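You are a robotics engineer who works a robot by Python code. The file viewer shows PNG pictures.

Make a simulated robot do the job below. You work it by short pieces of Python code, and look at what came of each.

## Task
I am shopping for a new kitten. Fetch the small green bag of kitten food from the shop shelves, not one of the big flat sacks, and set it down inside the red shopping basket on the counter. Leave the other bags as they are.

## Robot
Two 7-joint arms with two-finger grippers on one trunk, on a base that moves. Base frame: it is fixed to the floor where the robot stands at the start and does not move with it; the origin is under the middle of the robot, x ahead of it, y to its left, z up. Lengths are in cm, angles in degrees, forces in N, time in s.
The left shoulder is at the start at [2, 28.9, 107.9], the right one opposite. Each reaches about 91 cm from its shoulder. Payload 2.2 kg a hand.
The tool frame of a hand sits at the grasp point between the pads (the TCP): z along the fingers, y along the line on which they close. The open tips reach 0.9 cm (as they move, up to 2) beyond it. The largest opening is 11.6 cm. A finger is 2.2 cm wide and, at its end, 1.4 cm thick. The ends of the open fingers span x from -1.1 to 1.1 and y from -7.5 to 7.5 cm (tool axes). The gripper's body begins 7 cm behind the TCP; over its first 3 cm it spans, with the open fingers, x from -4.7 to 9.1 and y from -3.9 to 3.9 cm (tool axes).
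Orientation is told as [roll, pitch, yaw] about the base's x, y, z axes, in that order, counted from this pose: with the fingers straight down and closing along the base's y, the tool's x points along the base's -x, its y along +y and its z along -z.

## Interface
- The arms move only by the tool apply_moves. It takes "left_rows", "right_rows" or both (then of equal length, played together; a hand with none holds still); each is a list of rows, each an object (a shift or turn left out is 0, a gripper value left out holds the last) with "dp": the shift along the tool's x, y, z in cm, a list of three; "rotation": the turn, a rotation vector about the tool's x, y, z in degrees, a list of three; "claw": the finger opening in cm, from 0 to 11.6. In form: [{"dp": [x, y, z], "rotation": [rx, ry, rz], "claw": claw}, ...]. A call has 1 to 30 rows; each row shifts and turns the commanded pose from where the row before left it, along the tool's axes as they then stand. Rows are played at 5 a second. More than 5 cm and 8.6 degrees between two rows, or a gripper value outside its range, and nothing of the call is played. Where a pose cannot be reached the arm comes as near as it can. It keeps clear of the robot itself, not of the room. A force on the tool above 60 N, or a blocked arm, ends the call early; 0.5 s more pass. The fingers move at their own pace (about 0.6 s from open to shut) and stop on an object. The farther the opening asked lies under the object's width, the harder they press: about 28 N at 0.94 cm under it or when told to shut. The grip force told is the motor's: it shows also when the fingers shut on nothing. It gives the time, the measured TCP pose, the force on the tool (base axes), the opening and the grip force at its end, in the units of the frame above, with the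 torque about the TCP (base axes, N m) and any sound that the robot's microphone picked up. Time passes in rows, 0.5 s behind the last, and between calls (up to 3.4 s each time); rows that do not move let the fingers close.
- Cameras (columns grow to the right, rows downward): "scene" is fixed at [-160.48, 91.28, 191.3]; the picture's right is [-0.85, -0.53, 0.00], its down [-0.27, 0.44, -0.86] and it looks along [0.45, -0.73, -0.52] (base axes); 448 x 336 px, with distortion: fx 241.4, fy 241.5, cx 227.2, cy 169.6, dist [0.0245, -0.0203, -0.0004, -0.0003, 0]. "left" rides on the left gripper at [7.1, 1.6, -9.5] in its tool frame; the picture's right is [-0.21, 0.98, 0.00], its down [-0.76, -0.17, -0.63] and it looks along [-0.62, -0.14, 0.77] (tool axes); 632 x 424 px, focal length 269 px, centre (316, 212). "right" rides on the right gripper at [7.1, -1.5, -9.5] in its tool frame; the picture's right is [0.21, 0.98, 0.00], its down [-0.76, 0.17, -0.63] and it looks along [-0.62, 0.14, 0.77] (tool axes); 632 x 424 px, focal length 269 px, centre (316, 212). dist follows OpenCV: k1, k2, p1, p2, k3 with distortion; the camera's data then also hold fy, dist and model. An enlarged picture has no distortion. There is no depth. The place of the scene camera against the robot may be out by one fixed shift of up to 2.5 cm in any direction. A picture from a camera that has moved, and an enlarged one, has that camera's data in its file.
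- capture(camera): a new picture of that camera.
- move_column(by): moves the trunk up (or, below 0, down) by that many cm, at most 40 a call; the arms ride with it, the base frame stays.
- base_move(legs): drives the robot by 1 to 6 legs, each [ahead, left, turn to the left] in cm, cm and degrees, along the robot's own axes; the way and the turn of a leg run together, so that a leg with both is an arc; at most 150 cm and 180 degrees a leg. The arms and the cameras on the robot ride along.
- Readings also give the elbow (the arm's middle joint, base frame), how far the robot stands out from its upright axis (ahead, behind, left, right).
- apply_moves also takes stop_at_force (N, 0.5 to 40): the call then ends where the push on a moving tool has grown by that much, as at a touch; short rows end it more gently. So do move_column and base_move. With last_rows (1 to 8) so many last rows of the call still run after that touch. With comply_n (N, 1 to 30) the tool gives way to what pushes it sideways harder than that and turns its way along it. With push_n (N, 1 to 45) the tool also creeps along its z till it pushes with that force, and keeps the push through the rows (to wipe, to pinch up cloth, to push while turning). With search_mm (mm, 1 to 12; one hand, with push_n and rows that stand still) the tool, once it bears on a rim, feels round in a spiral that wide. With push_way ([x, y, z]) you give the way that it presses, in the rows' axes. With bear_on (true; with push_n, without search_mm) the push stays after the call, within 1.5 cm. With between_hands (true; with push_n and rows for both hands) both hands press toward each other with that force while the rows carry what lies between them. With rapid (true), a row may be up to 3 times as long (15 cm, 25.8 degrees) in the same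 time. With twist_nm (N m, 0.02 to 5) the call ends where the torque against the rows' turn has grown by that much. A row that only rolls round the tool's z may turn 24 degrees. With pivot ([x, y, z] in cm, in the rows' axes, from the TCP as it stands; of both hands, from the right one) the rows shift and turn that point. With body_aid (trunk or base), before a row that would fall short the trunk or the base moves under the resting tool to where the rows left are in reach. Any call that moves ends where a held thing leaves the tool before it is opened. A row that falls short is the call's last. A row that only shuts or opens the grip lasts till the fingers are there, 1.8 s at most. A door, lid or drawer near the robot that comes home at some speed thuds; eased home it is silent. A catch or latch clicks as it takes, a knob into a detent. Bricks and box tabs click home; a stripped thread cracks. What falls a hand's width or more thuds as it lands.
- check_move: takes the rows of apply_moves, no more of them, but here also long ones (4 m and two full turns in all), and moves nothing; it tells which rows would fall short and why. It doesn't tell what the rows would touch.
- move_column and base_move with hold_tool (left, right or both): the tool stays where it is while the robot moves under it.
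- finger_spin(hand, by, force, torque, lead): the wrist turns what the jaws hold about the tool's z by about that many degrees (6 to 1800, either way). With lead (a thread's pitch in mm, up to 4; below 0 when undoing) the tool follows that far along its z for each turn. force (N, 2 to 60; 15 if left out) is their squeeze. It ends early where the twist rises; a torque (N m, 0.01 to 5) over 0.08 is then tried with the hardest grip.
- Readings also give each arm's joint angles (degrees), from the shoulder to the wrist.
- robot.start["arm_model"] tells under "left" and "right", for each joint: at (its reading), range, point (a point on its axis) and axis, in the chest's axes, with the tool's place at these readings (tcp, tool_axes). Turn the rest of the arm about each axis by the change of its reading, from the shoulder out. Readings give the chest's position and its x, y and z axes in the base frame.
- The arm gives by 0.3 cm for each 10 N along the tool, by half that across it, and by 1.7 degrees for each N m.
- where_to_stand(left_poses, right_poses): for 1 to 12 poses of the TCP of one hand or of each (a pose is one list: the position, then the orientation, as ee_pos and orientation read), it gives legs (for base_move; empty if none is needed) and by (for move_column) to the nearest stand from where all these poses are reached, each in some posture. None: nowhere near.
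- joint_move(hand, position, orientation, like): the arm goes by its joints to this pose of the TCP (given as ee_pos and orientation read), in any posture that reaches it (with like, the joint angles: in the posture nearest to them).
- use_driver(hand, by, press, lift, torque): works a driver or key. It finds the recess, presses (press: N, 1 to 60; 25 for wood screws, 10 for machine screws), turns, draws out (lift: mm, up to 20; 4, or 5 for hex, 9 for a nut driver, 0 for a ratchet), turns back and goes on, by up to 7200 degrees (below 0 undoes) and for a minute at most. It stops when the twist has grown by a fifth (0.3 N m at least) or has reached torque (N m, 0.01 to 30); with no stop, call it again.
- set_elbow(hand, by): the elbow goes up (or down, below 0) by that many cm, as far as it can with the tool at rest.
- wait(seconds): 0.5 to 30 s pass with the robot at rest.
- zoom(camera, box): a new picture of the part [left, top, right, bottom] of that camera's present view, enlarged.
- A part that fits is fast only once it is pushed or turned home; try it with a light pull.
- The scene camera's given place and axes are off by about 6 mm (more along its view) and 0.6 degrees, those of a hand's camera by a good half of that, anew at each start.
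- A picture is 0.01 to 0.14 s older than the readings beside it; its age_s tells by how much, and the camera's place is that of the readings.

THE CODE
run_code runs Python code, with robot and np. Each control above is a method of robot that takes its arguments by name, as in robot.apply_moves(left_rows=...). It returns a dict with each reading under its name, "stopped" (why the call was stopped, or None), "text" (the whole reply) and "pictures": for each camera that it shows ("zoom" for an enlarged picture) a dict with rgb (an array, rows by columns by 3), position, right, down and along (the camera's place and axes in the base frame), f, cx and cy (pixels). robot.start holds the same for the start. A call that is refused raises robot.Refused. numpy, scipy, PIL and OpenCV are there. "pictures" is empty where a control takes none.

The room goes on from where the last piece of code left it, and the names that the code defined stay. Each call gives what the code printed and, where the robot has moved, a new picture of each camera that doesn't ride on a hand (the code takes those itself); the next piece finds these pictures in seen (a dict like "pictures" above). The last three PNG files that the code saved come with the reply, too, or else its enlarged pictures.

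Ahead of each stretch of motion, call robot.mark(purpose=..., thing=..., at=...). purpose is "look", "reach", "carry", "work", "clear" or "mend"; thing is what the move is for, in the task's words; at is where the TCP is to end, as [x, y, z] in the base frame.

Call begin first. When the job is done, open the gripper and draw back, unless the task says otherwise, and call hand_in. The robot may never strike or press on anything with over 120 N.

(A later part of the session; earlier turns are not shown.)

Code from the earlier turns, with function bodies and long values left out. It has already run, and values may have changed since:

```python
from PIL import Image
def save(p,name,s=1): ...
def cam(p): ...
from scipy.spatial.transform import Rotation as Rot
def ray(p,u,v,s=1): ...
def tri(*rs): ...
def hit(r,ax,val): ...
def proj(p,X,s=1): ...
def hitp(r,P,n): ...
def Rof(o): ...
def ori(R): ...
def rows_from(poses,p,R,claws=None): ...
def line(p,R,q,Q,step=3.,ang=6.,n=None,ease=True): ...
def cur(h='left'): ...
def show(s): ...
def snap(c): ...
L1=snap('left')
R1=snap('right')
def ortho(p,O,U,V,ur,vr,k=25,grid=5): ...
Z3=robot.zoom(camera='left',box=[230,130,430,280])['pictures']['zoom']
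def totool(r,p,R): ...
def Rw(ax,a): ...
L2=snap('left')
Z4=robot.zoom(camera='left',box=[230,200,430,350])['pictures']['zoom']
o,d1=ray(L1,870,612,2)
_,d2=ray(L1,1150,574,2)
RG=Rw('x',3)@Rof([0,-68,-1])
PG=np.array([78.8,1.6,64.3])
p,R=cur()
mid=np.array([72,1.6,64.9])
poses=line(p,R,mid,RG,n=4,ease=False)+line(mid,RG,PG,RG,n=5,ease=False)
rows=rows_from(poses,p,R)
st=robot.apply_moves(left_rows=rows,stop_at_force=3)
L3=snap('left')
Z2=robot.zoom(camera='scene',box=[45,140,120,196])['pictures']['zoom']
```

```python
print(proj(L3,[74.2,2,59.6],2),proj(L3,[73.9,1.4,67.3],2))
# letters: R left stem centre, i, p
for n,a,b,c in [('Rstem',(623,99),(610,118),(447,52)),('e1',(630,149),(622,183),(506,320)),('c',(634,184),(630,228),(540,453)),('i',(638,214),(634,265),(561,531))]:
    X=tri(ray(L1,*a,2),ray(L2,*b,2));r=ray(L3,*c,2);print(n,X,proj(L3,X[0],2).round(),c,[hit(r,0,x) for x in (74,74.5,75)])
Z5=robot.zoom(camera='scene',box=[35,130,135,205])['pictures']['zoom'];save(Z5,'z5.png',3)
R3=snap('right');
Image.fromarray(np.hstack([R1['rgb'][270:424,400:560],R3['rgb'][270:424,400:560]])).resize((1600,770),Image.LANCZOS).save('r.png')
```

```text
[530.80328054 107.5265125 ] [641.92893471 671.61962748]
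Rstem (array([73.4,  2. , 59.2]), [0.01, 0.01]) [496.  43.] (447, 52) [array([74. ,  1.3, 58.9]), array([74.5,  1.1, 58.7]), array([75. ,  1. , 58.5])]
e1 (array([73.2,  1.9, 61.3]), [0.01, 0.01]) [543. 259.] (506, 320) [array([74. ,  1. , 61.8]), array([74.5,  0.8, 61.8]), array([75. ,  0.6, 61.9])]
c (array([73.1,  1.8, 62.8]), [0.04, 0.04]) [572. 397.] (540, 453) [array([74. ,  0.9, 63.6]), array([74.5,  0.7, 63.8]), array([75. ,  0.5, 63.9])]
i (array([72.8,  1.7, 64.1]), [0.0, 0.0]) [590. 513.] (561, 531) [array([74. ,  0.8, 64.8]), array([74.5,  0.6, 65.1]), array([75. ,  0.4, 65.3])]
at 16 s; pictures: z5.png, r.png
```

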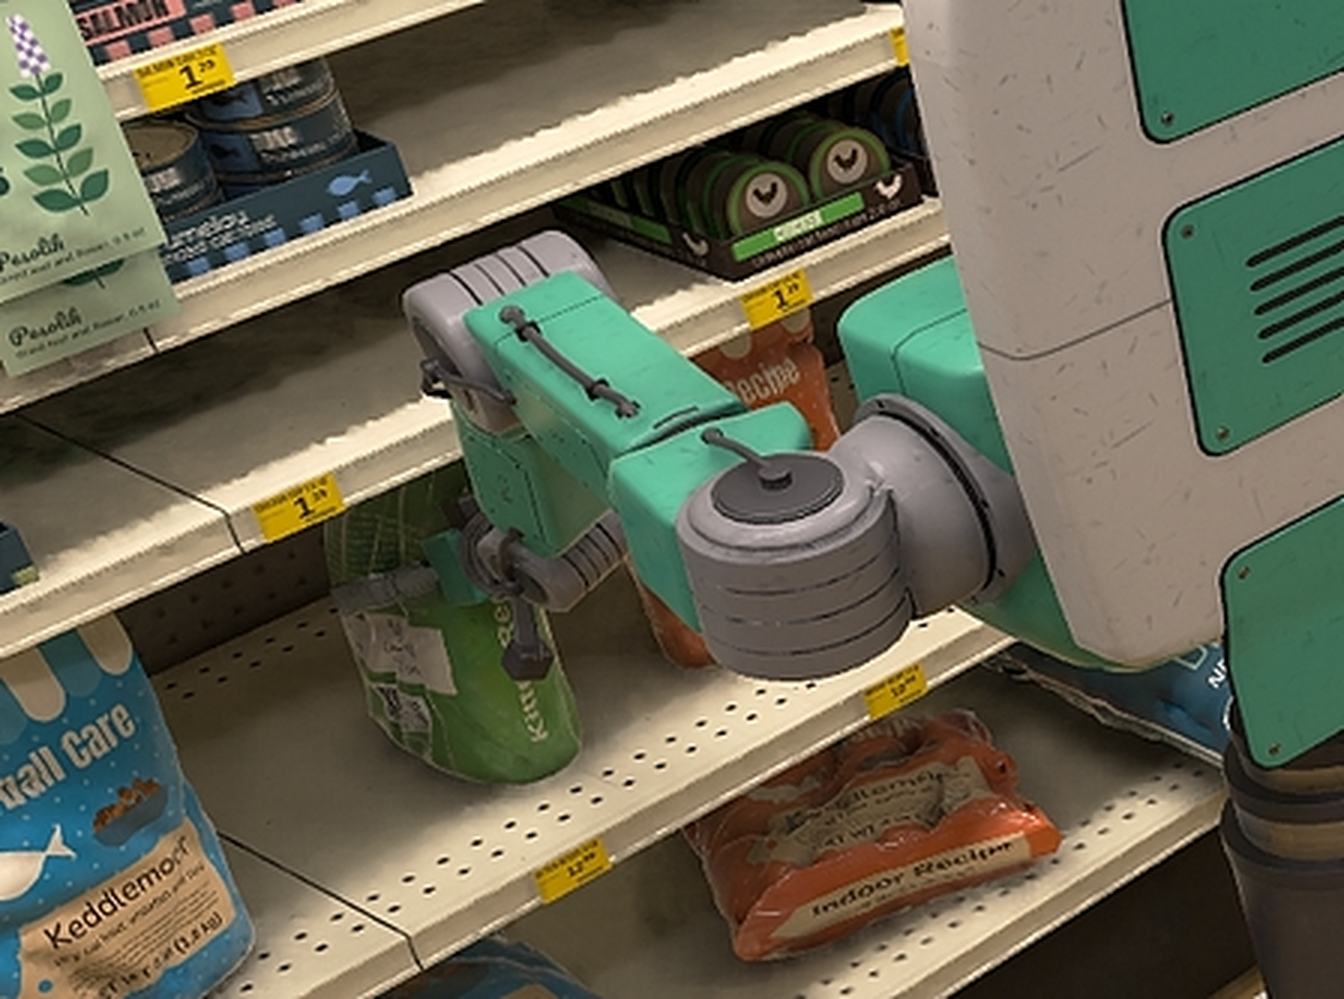

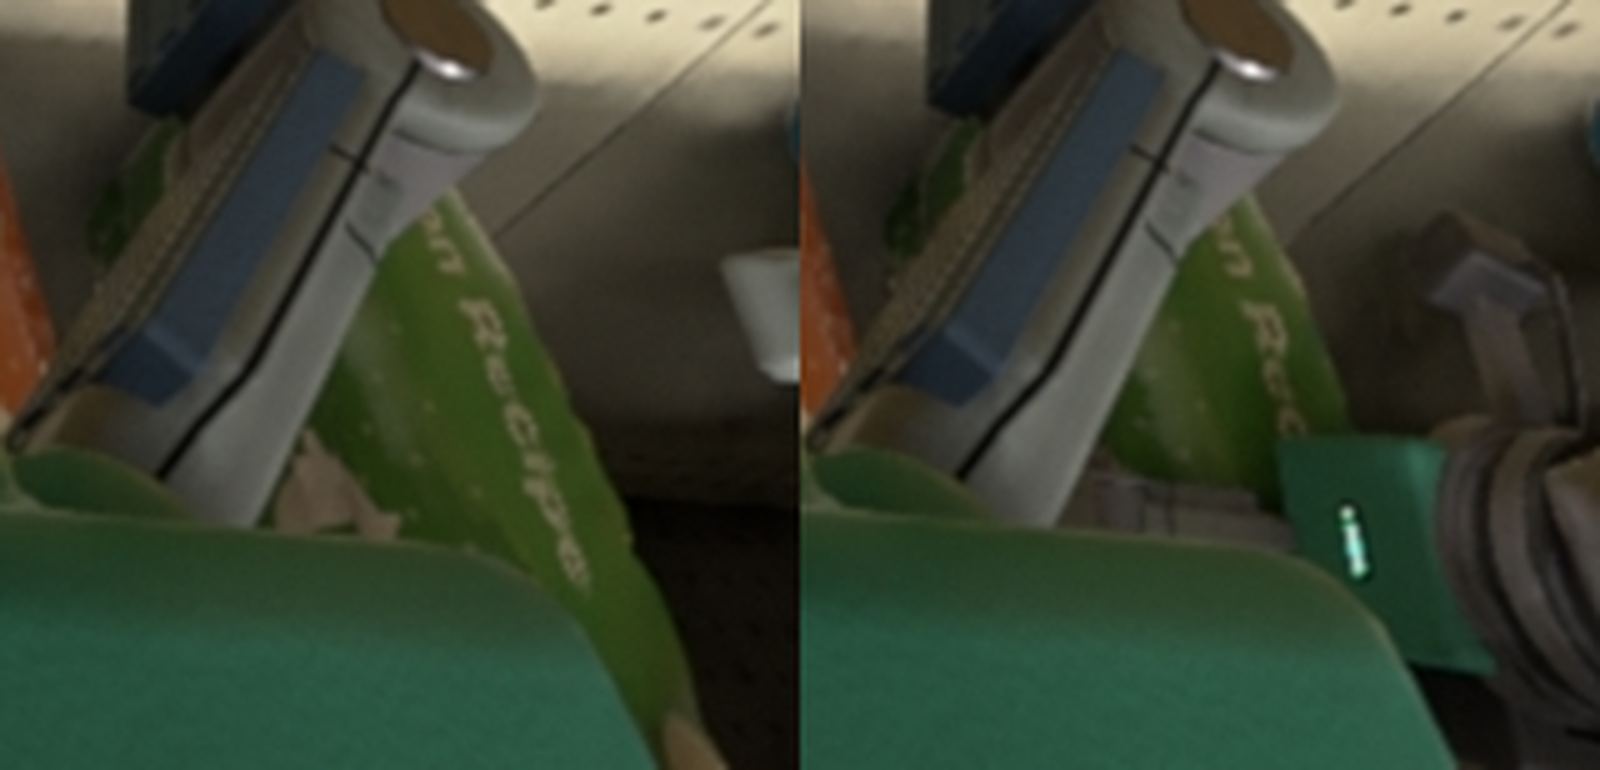

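```python
robot.mark(purpose='reach',thing='small green bag of kitten food',at=[78.7,1.35,64.3])
st=robot.apply_moves(left_rows=[{'claw':9},{'claw':7},{'claw':4},{'claw':0},{},{},{}])
def brief(s): print({k:s[k] for k in s if k.startswith('left_') or k in('stopped','time','robot x, y, heading')}); print([l for l in s['text'].split('\n') if ':' not in l or 'sound' in l or 'stop' in l or 'mean' in l or 'heard' in l])
brief(st)
L4=snap('left');save(L4,'l.png',2)
Z2=robot.zoom(camera='scene',box=[45,140,120,196])['pictures']['zoom'];save(Z2,'z2.png',3)
```

```text
{'stopped': None, 'time': 18.9, 'left_ee_pos': [78.75, 1.34, 64.32], 'left_orientation': [7.5, -67.4, -8.3], 'left_force': [-4.4, -1.2, 3.1], 'left_mean force': [-3.32, -0.92, 2.54], 'left_torque': [-0.03, 0.13, -0.03], 'left_opening': 6.0, 'left_grip_force': 24.3, 'left_joint angles': [98.2, -8.7, 7.4, 62.8, 19.5, 34.8, -21.5], 'left_elbow': [37.91, 7.78, 97.86], 'robot x, y, heading': [-0.09, -15.18, -0.2]}
['left_mean force: [-3.32, -0.92, 2.54]', 'right_mean force: [-0.11, -0.07, -0.01]']
at 19 s; pictures: scene, l.png, z2.png
```

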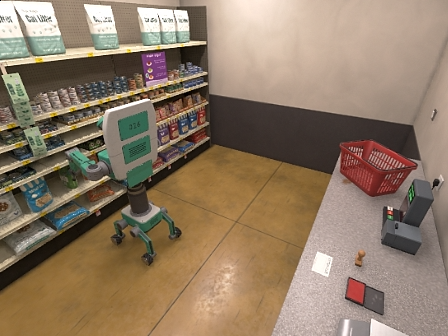

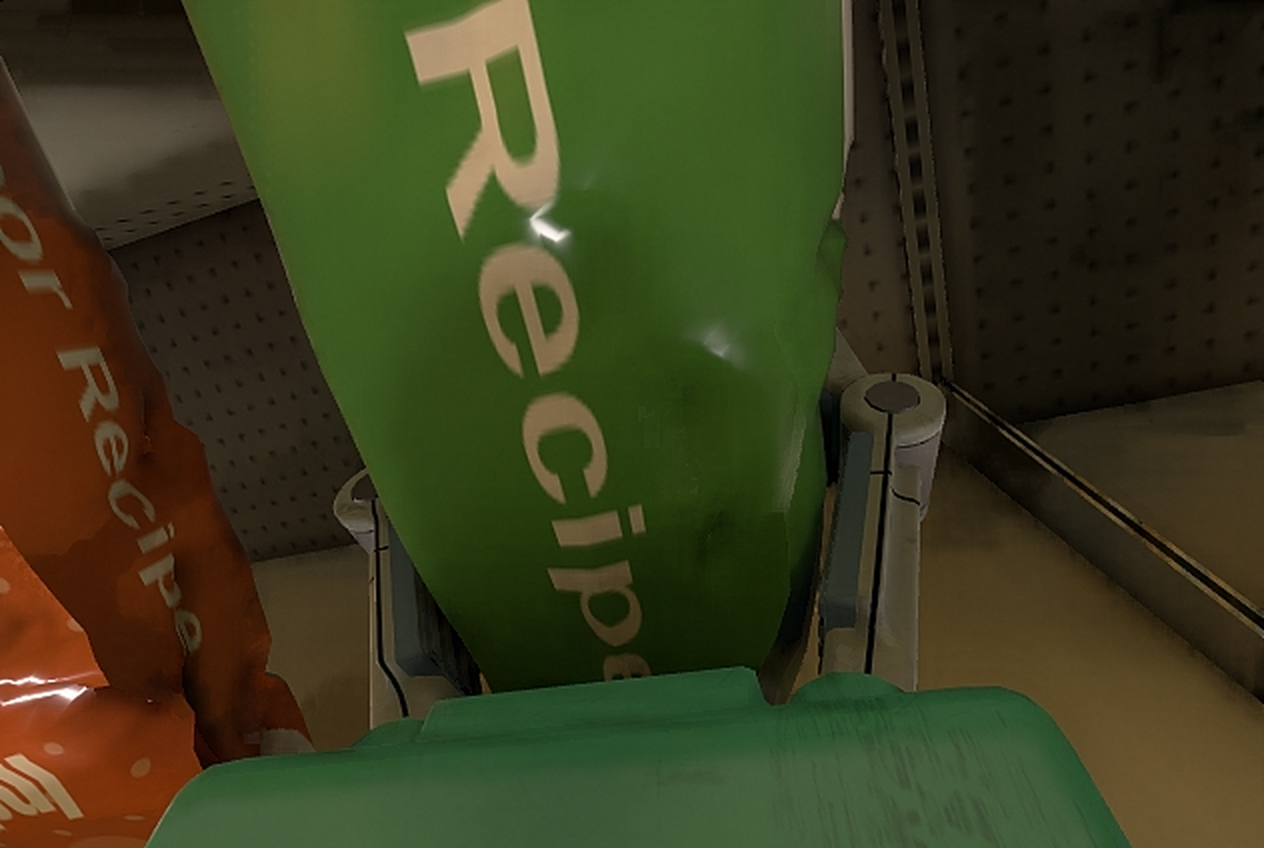

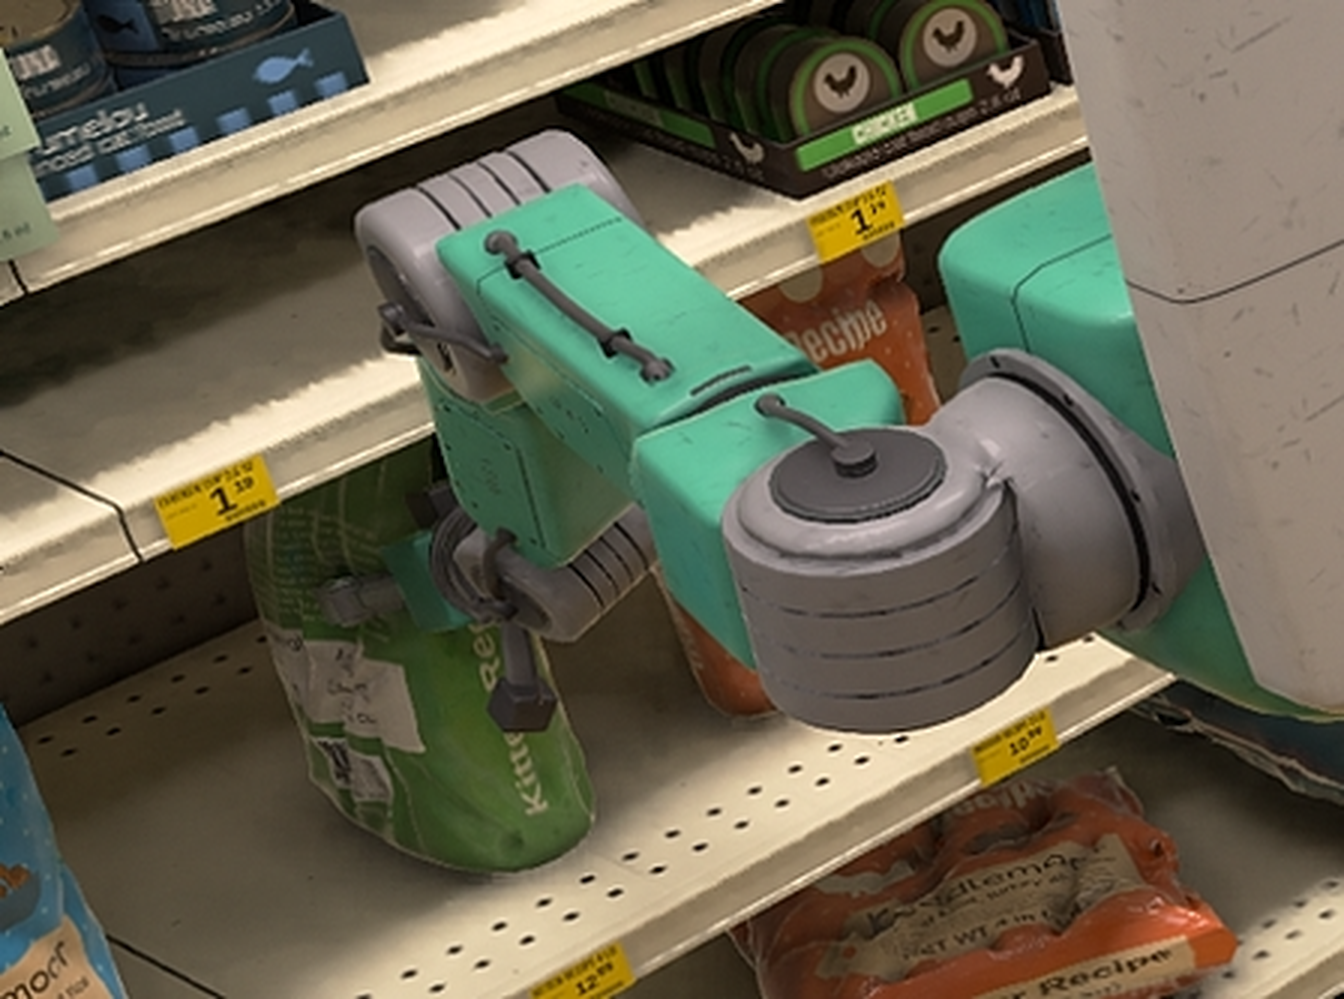

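```python
robot.mark(purpose='carry',thing='small green bag of kitten food',at=[44,1.4,65.3])
p,R=cur()
poses=[(p+d,R) for d in np.array([[-.3,0,.5],[-.9,0,.9],[-1.9,0,1.0],[-3.2,0,1.0],[-4.4,0,1.0],[-5,0,1.0]])]
st=robot.apply_moves(left_rows=rows_from(poses,p,R));brief(st)
L5=snap('left');save(L5,'l.png',2)
Z2=robot.zoom(camera='scene',box=[45,140,120,196])['pictures']['zoom'];save(Z2,'z2.png',3)
Z6=robot.zoom(camera='right',box=[392,264,632,424])['pictures']['zoom'];save(Z6,'z6.png',2)
```

```text
{'stopped': None, 'time': 21.6, 'left_ee_pos': [73.8, 1.59, 65.4], 'left_orientation': [7.2, -67.6, -7.7], 'left_force': [-0.1, -0.7, 0.6], 'left_torque': [-0.07, -0.04, -0.04], 'left_opening': 5.2, 'left_grip_force': 13.5, 'left_joint angles': [104.8, -8.3, 9.0, 78.6, 17.4, 44.1, -18.0], 'left_elbow': [37.49, 7.79, 101.96], 'robot x, y, heading': [-0.09, -15.18, -0.2]}
[]
at 23 s; pictures: scene, l.png, z2.png, z6.png
```

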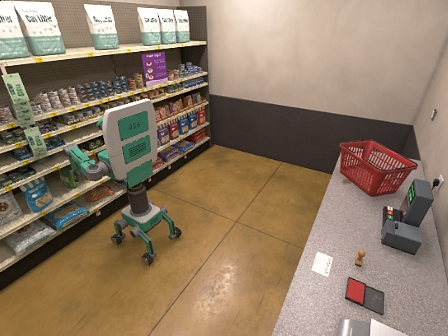

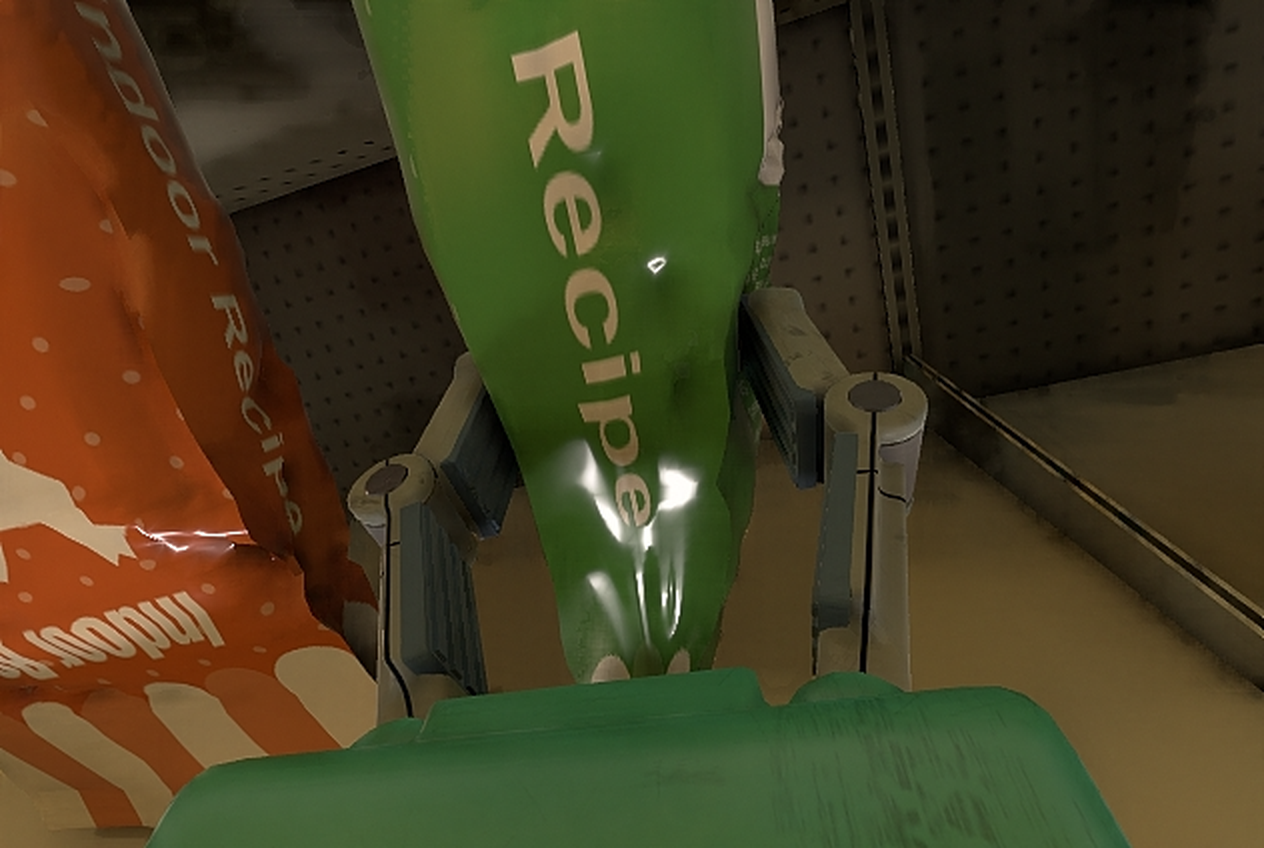

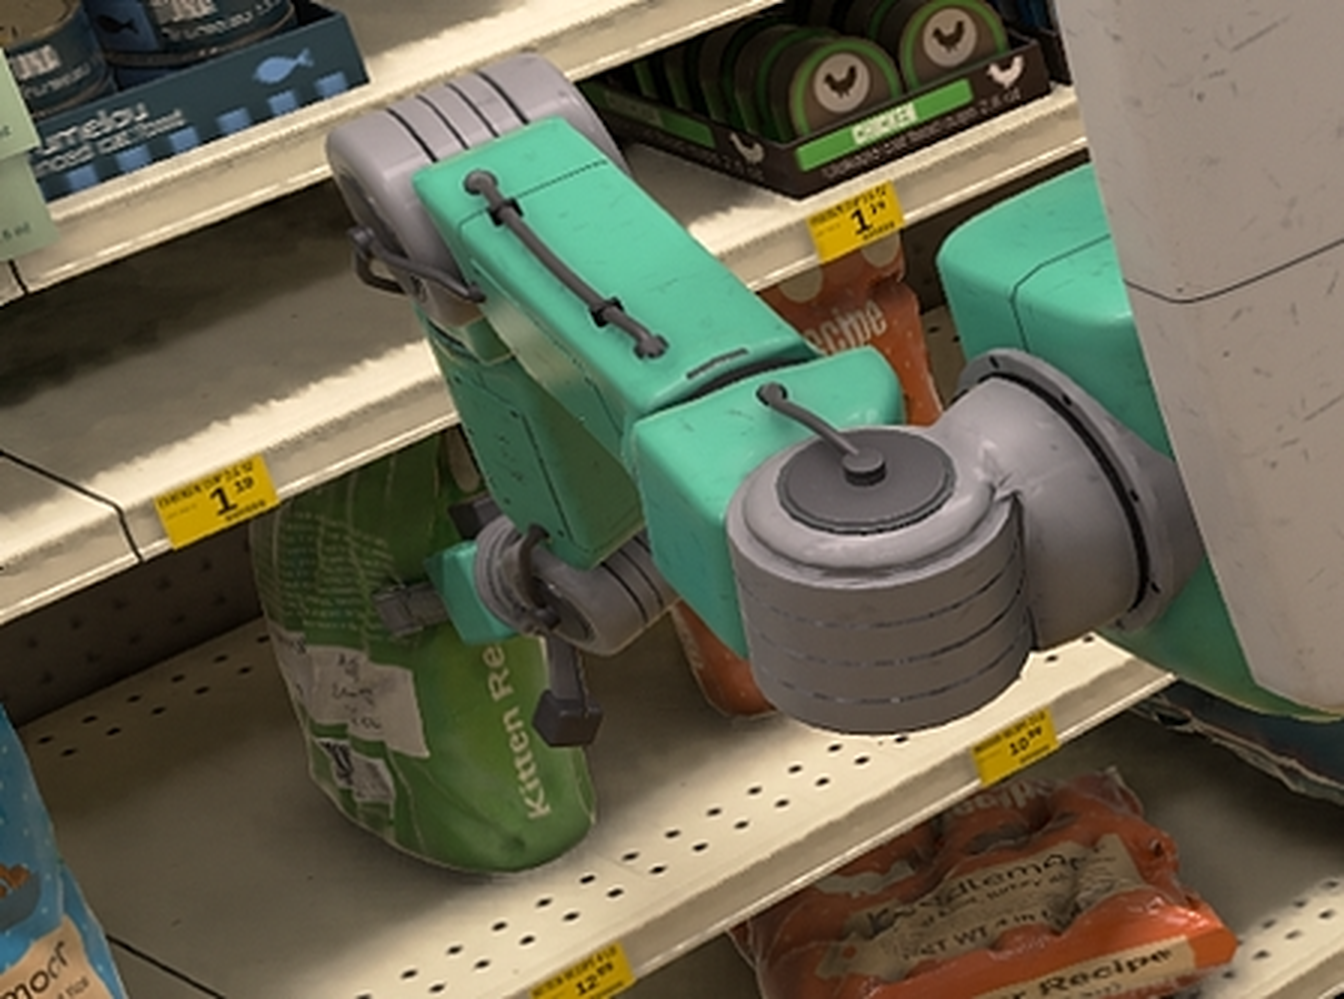

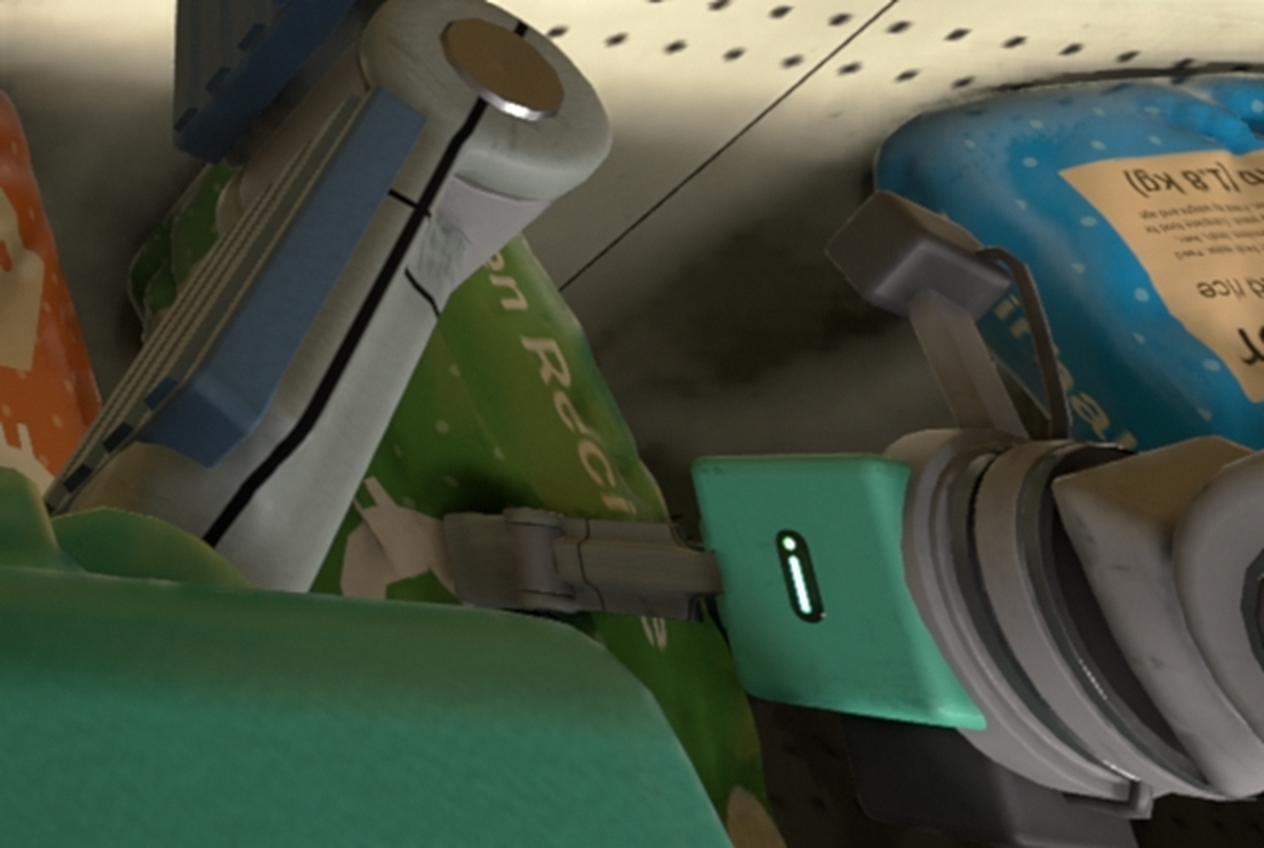

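```python
PG=np.array([80.2,1.9,59.0]);RG=Rof([0,-85,0])
robot.mark(purpose='mend',thing='small green bag of kitten food',at=PG.tolist())
st=robot.apply_moves(left_rows=[{'claw':11.6}]);brief(st)
st=robot.move_column(by=-6);brief(st)
L6=snap('left');save(L6,'l.png',2)
p,R=cur()
rows=rows_from(line(p,R,[76,1.9,59.2],RG,n=4,ease=False)+line([76,1.9,59.2],RG,PG,RG,n=4,ease=False),p,R);print(robot.check_move(left_rows=rows)['text'])
```

```text
{'stopped': None, 'time': 24.1, 'left_ee_pos': [73.81, 1.58, 65.43], 'left_orientation': [8.1, -67.5, -9.0], 'left_force': [0.6, 0.2, 0.2], 'left_mean force': [0.19, -0.15, -0.56], 'left_torque': [0.01, 0.02, -0.03], 'left_opening': 11.43, 'left_grip_force': 0.0, 'left_joint angles': [104.9, -8.3, 8.9, 78.7, 17.1, 43.8, -18.1], 'left_elbow': [37.45, 7.75, 102.23], 'robot x, y, heading': [-0.08, -15.18, -0.2]}
['left_mean force: [0.19, -0.15, -0.56]', 'right_mean force: [-0.2, 0.24, 0.04]']
{'stopped': None, 'time': 25.5, 'left_ee_pos': [73.74, 1.52, 59.5], 'left_orientation': [8.1, -67.5, -9.0], 'left_force': [0.5, -0.1, -0.4], 'left_torque': [0.0, -0.02, 0.0], 'left_opening': 11.43, 'left_grip_force': 0.0, 'left_joint angles': [104.9, -8.1, 9.1, 78.8, 17.0, 43.9, -18.4], 'left_elbow': [37.43, 7.89, 96.45], 'robot x, y, heading': [-0.08, -15.18, -0.2]}
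[]
every row is in reach
at 26 s; pictures: scene, l.png
```

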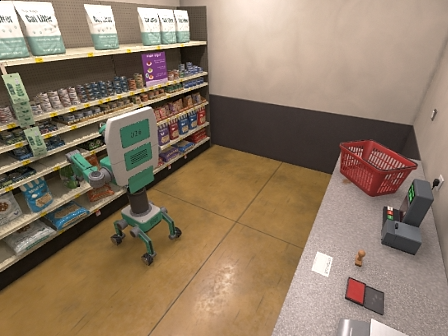

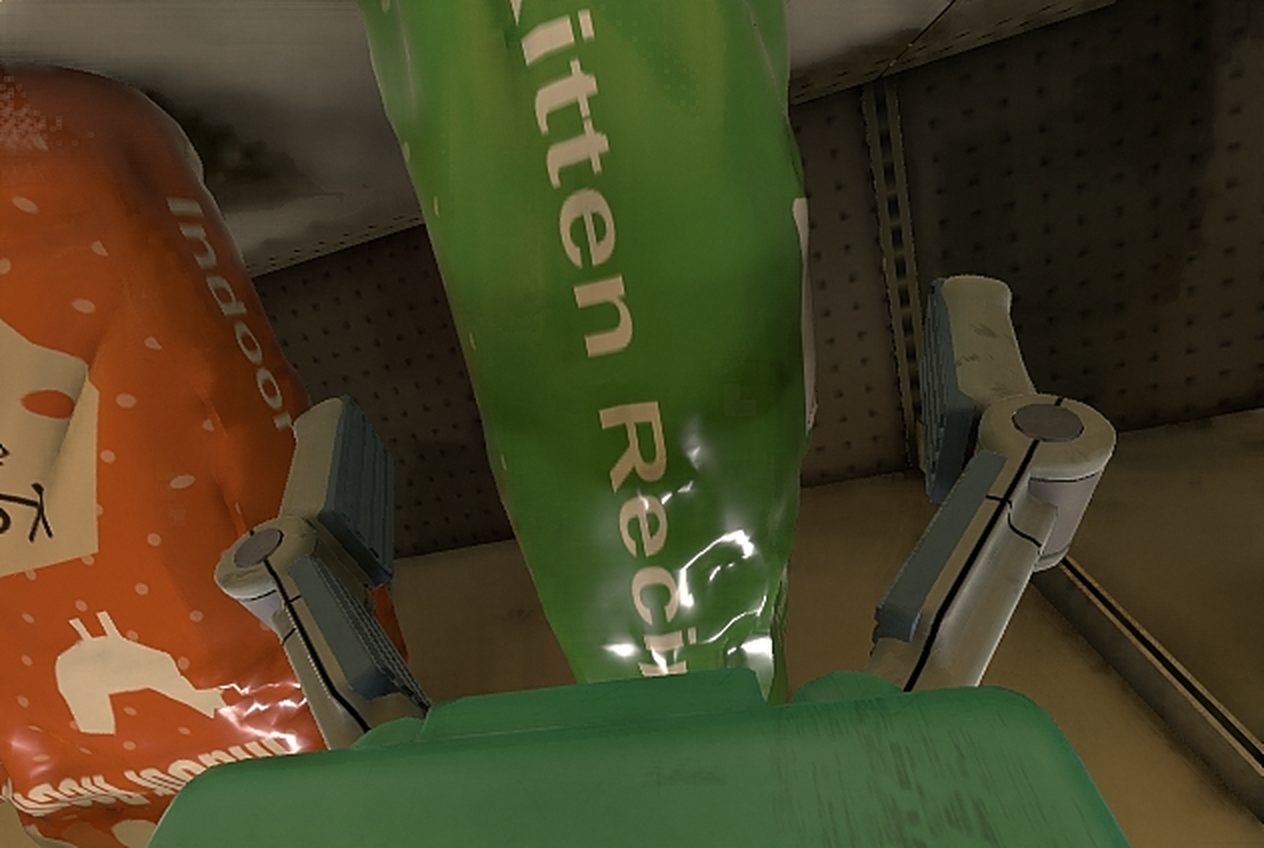

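```python
for uv in [(450,300),(812,300),(480,420),(815,420),(510,520),(800,520)]:
    r=ray(L6,*uv,2);print(uv,hit(r,0,76),hit(r,0,79))
print(hit(ray(L6,628,410,2),0,73.4))
robot.mark(purpose='mend',thing='small green bag of kitten food',at=PG.tolist())
st=robot.apply_moves(left_rows=rows,stop_at_force=4);brief(st)
L7=snap('left');save(L7,'l0.png',2)
if st['left_ee_pos'][0]>79:
    st=robot.apply_moves(left_rows=[{'claw':0}]*6);brief(st)
    L8=snap('left');save(L8,'l.png',2)
Z6=robot.zoom(camera='right',box=[392,264,632,424]);save(Z6['pictures']['zoom'],'z6.png',2);print(Z6['text'][:300])
```

```text
(450, 300) [76.  -2.4 56.3] [79.  -3.8 56.2]
(812, 300) [76.   6.3 58.5] [79.   6.8 58.9]
(480, 420) [76.  -2.7 59.6] [79.  -4.2 60.2]
(815, 420) [76.   5.9 61.5] [79.   6.3 62.6]
(510, 520) [76.  -2.9 62.6] [79.  -4.4 63.9]
(800, 520) [76.   5.  64.2] [79.   5.3 65.9]
[73.4  1.8 59.5]
{'stopped': "stopped in row 8 (left hand): the force on the tool changed by as much as was asked; the commanded pose now lies on the row's line, as far along as the tool got", 'time': 28.7, 'left_ee_pos': [79.24, 1.78, 58.81], 'left_orientation': [-4.7, -84.8, 4.7], 'left_force': [-3.7, -0.4, 1.8], 'left_torque': [-0.01, 0.06, -0.02], 'left_opening': 11.43, 'left_grip_force': 0.2, 'left_joint angles': [90.6, -7.8, 8.0, 57.6, 10.6, 53.5, -13.2], 'left_elbow': [38.14, 8.23, 87.35], 'robot x, y, heading': [-0.09, -15.18, -0.2]}
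["stopped in row 8 (left hand): the force on the tool changed by as much as was asked; the commanded pose now lies on the row's line, as far along as the tool got"]
{'stopped': None, 'time': 32.0, 'left_ee_pos': [79.01, 1.72, 58.78], 'left_orientation': [-1.1, -84.6, 1.2], 'left_force': [-6.1, -0.9, 3.3], 'left_mean force': [-5.1, -0.51, 2.4], 'left_torque': [-0.01, 0.12, -0.04], 'left_opening': 7.08, 'left_grip_force': 24.2, 'left_joint angles': [90.9, -7.9, 7.9, 57.9, 10.9, 53.4, -13.5], 'left_elbow': [37.94, 8.14, 87.18], 'robot x, y, heading': [-0.09, -15.18, -0.2]}
['left_mean force: [-5.1, -0.51, 2.4]', 'right_mean force: [0.01, 0.09, -0.07]']
2.63 times; it has an f, cx and cy of its own
at 32 s; pictures: scene, l0.png, l.png, z6.png
```

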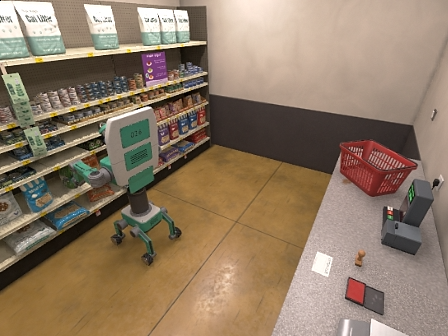

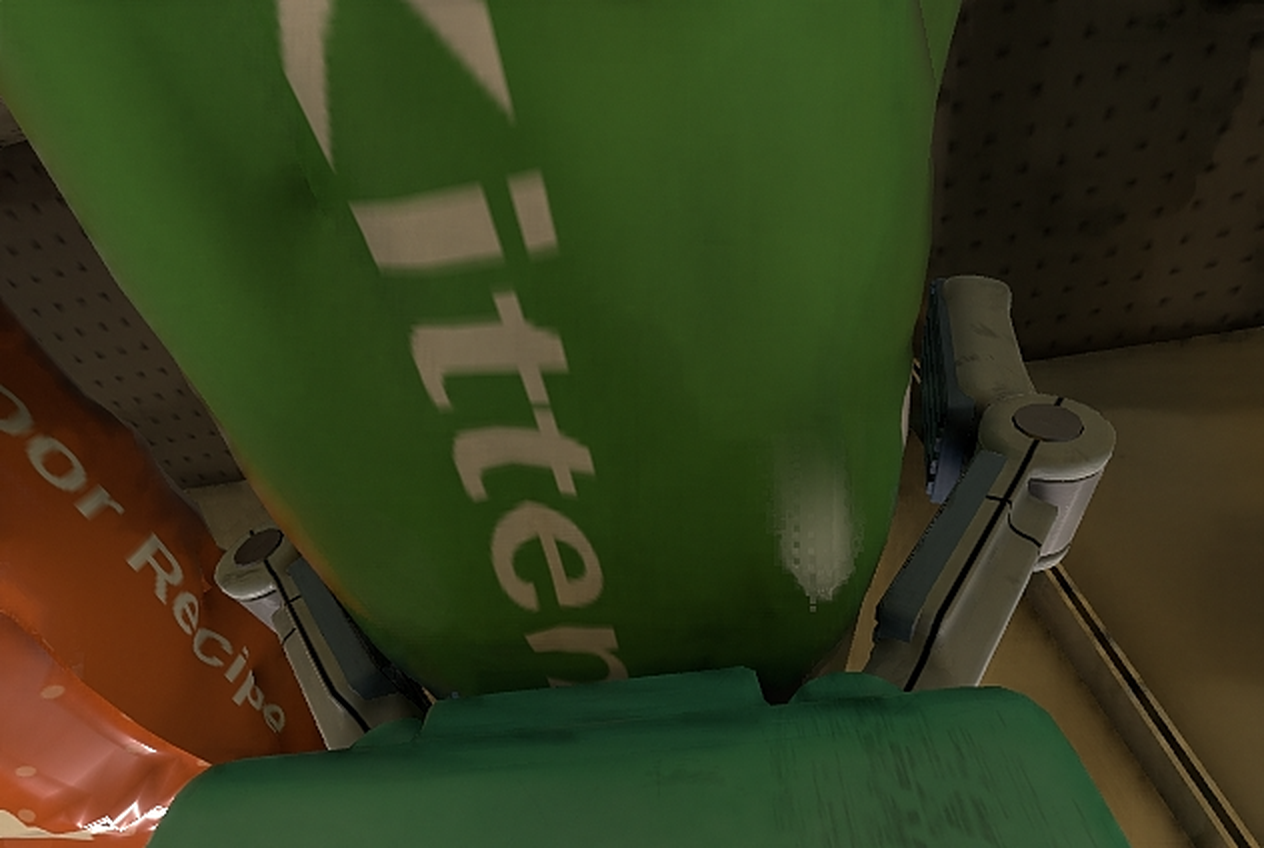

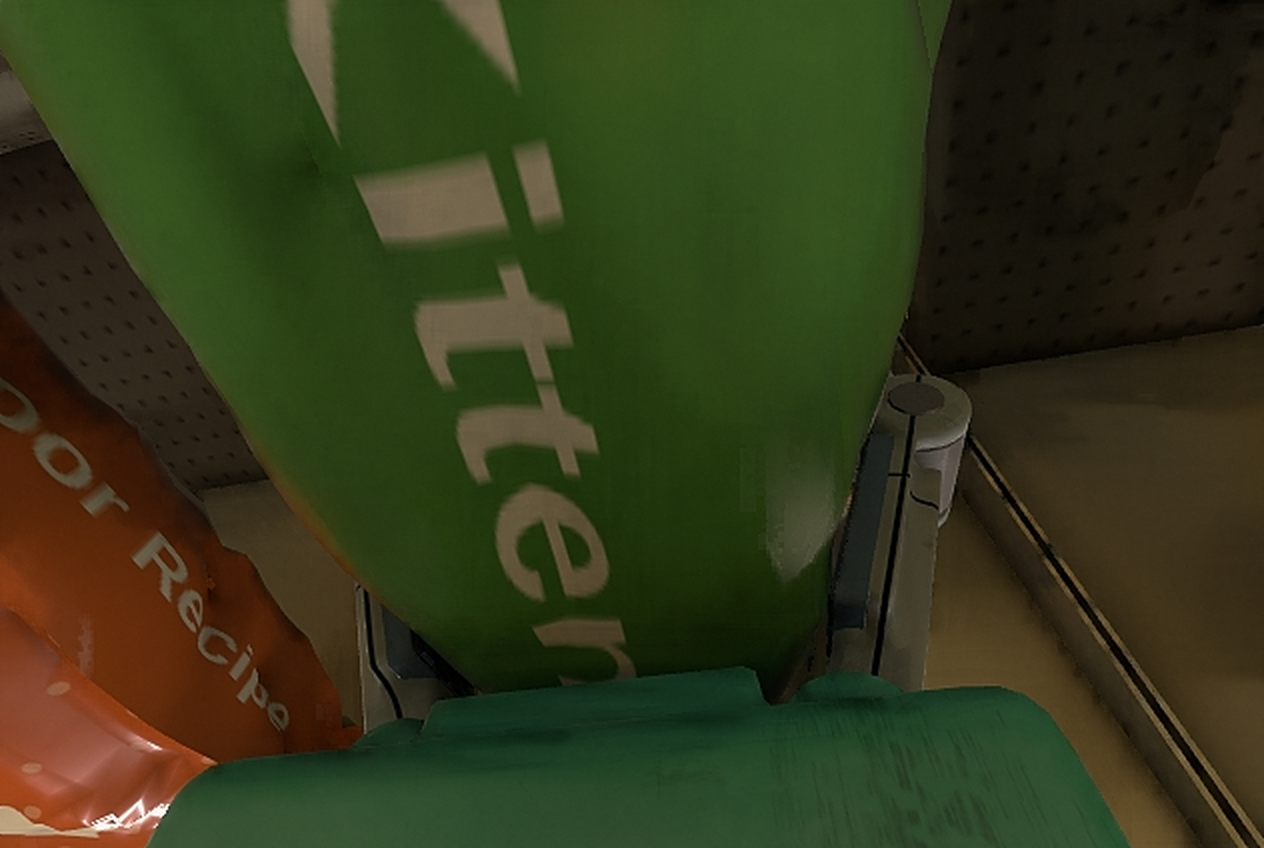

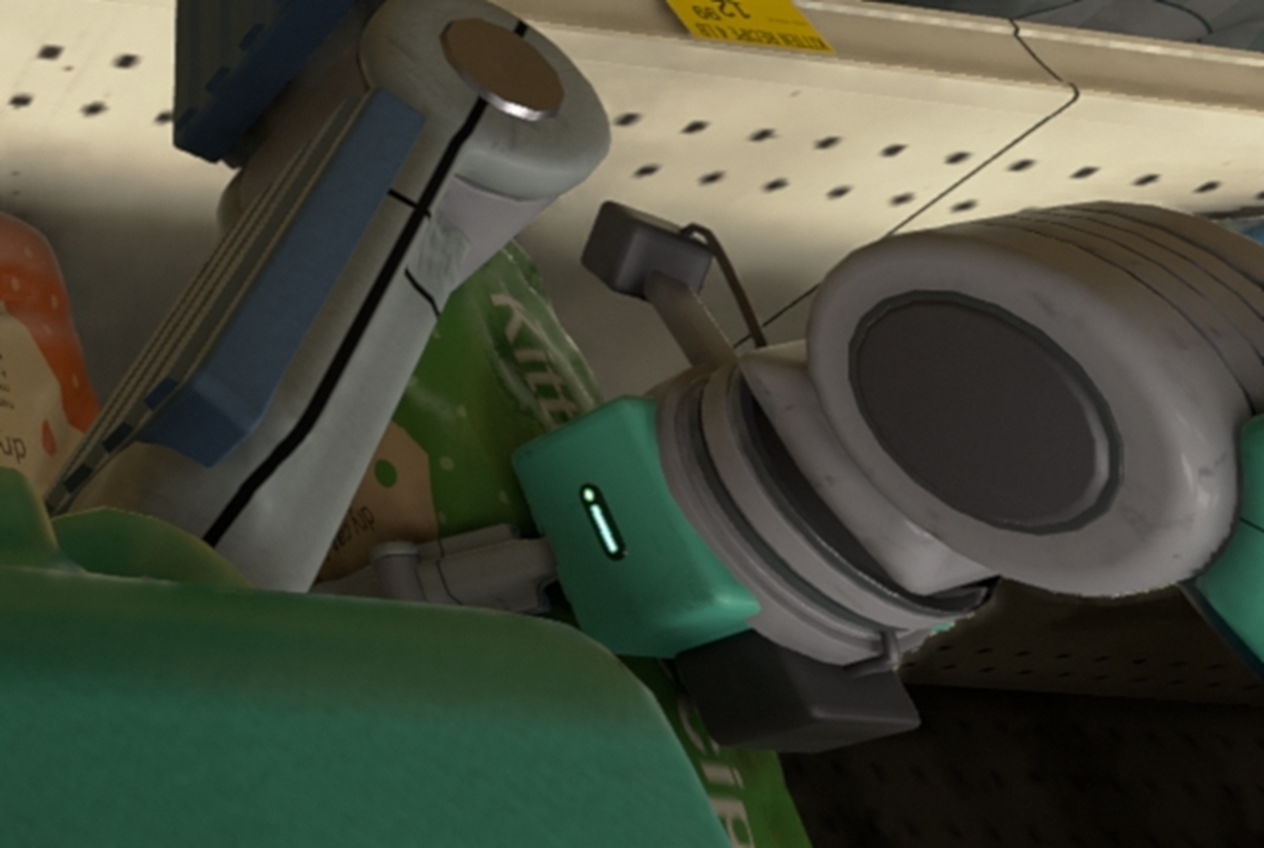

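```python
robot.mark(purpose='carry',thing='small green bag of kitten food',at=[44,1.7,60.2])
p,R=cur()
poses=[(p+d,R) for d in np.array([[0,0,0],[0,0,0.1],[-.1,0,.4],[-.3,0,.8],[-.5,0,1.2],[-.7,0,1.4]])]
st=robot.apply_moves(left_rows=rows_from(poses,p,R,[0]*6));brief(st)
L9=snap('left');save(L9,'l.png',2)
Z2=robot.zoom(camera='scene',box=[45,145,120,201])['pictures']['zoom'];save(Z2,'z2.png',3)
Z6=robot.zoom(camera='right',box=[392,264,632,424])['pictures']['zoom'];save(Z6,'z6.png',2)
```

```text
{'stopped': None, 'time': 34.1, 'left_ee_pos': [78.72, 1.88, 59.64], 'left_orientation': [-1.7, -84.1, 1.9], 'left_force': [1.2, -0.7, -15.0], 'left_torque': [-0.02, 0.23, 0.0], 'left_opening': 6.93, 'left_grip_force': 22.7, 'left_joint angles': [93.6, -7.8, 8.2, 62.1, 11.1, 54.7, -13.3], 'left_elbow': [38.07, 8.34, 89.0], 'robot x, y, heading': [-0.08, -15.18, -0.2]}
[]
at 34 s; pictures: scene, l.png, z2.png, z6.png
```

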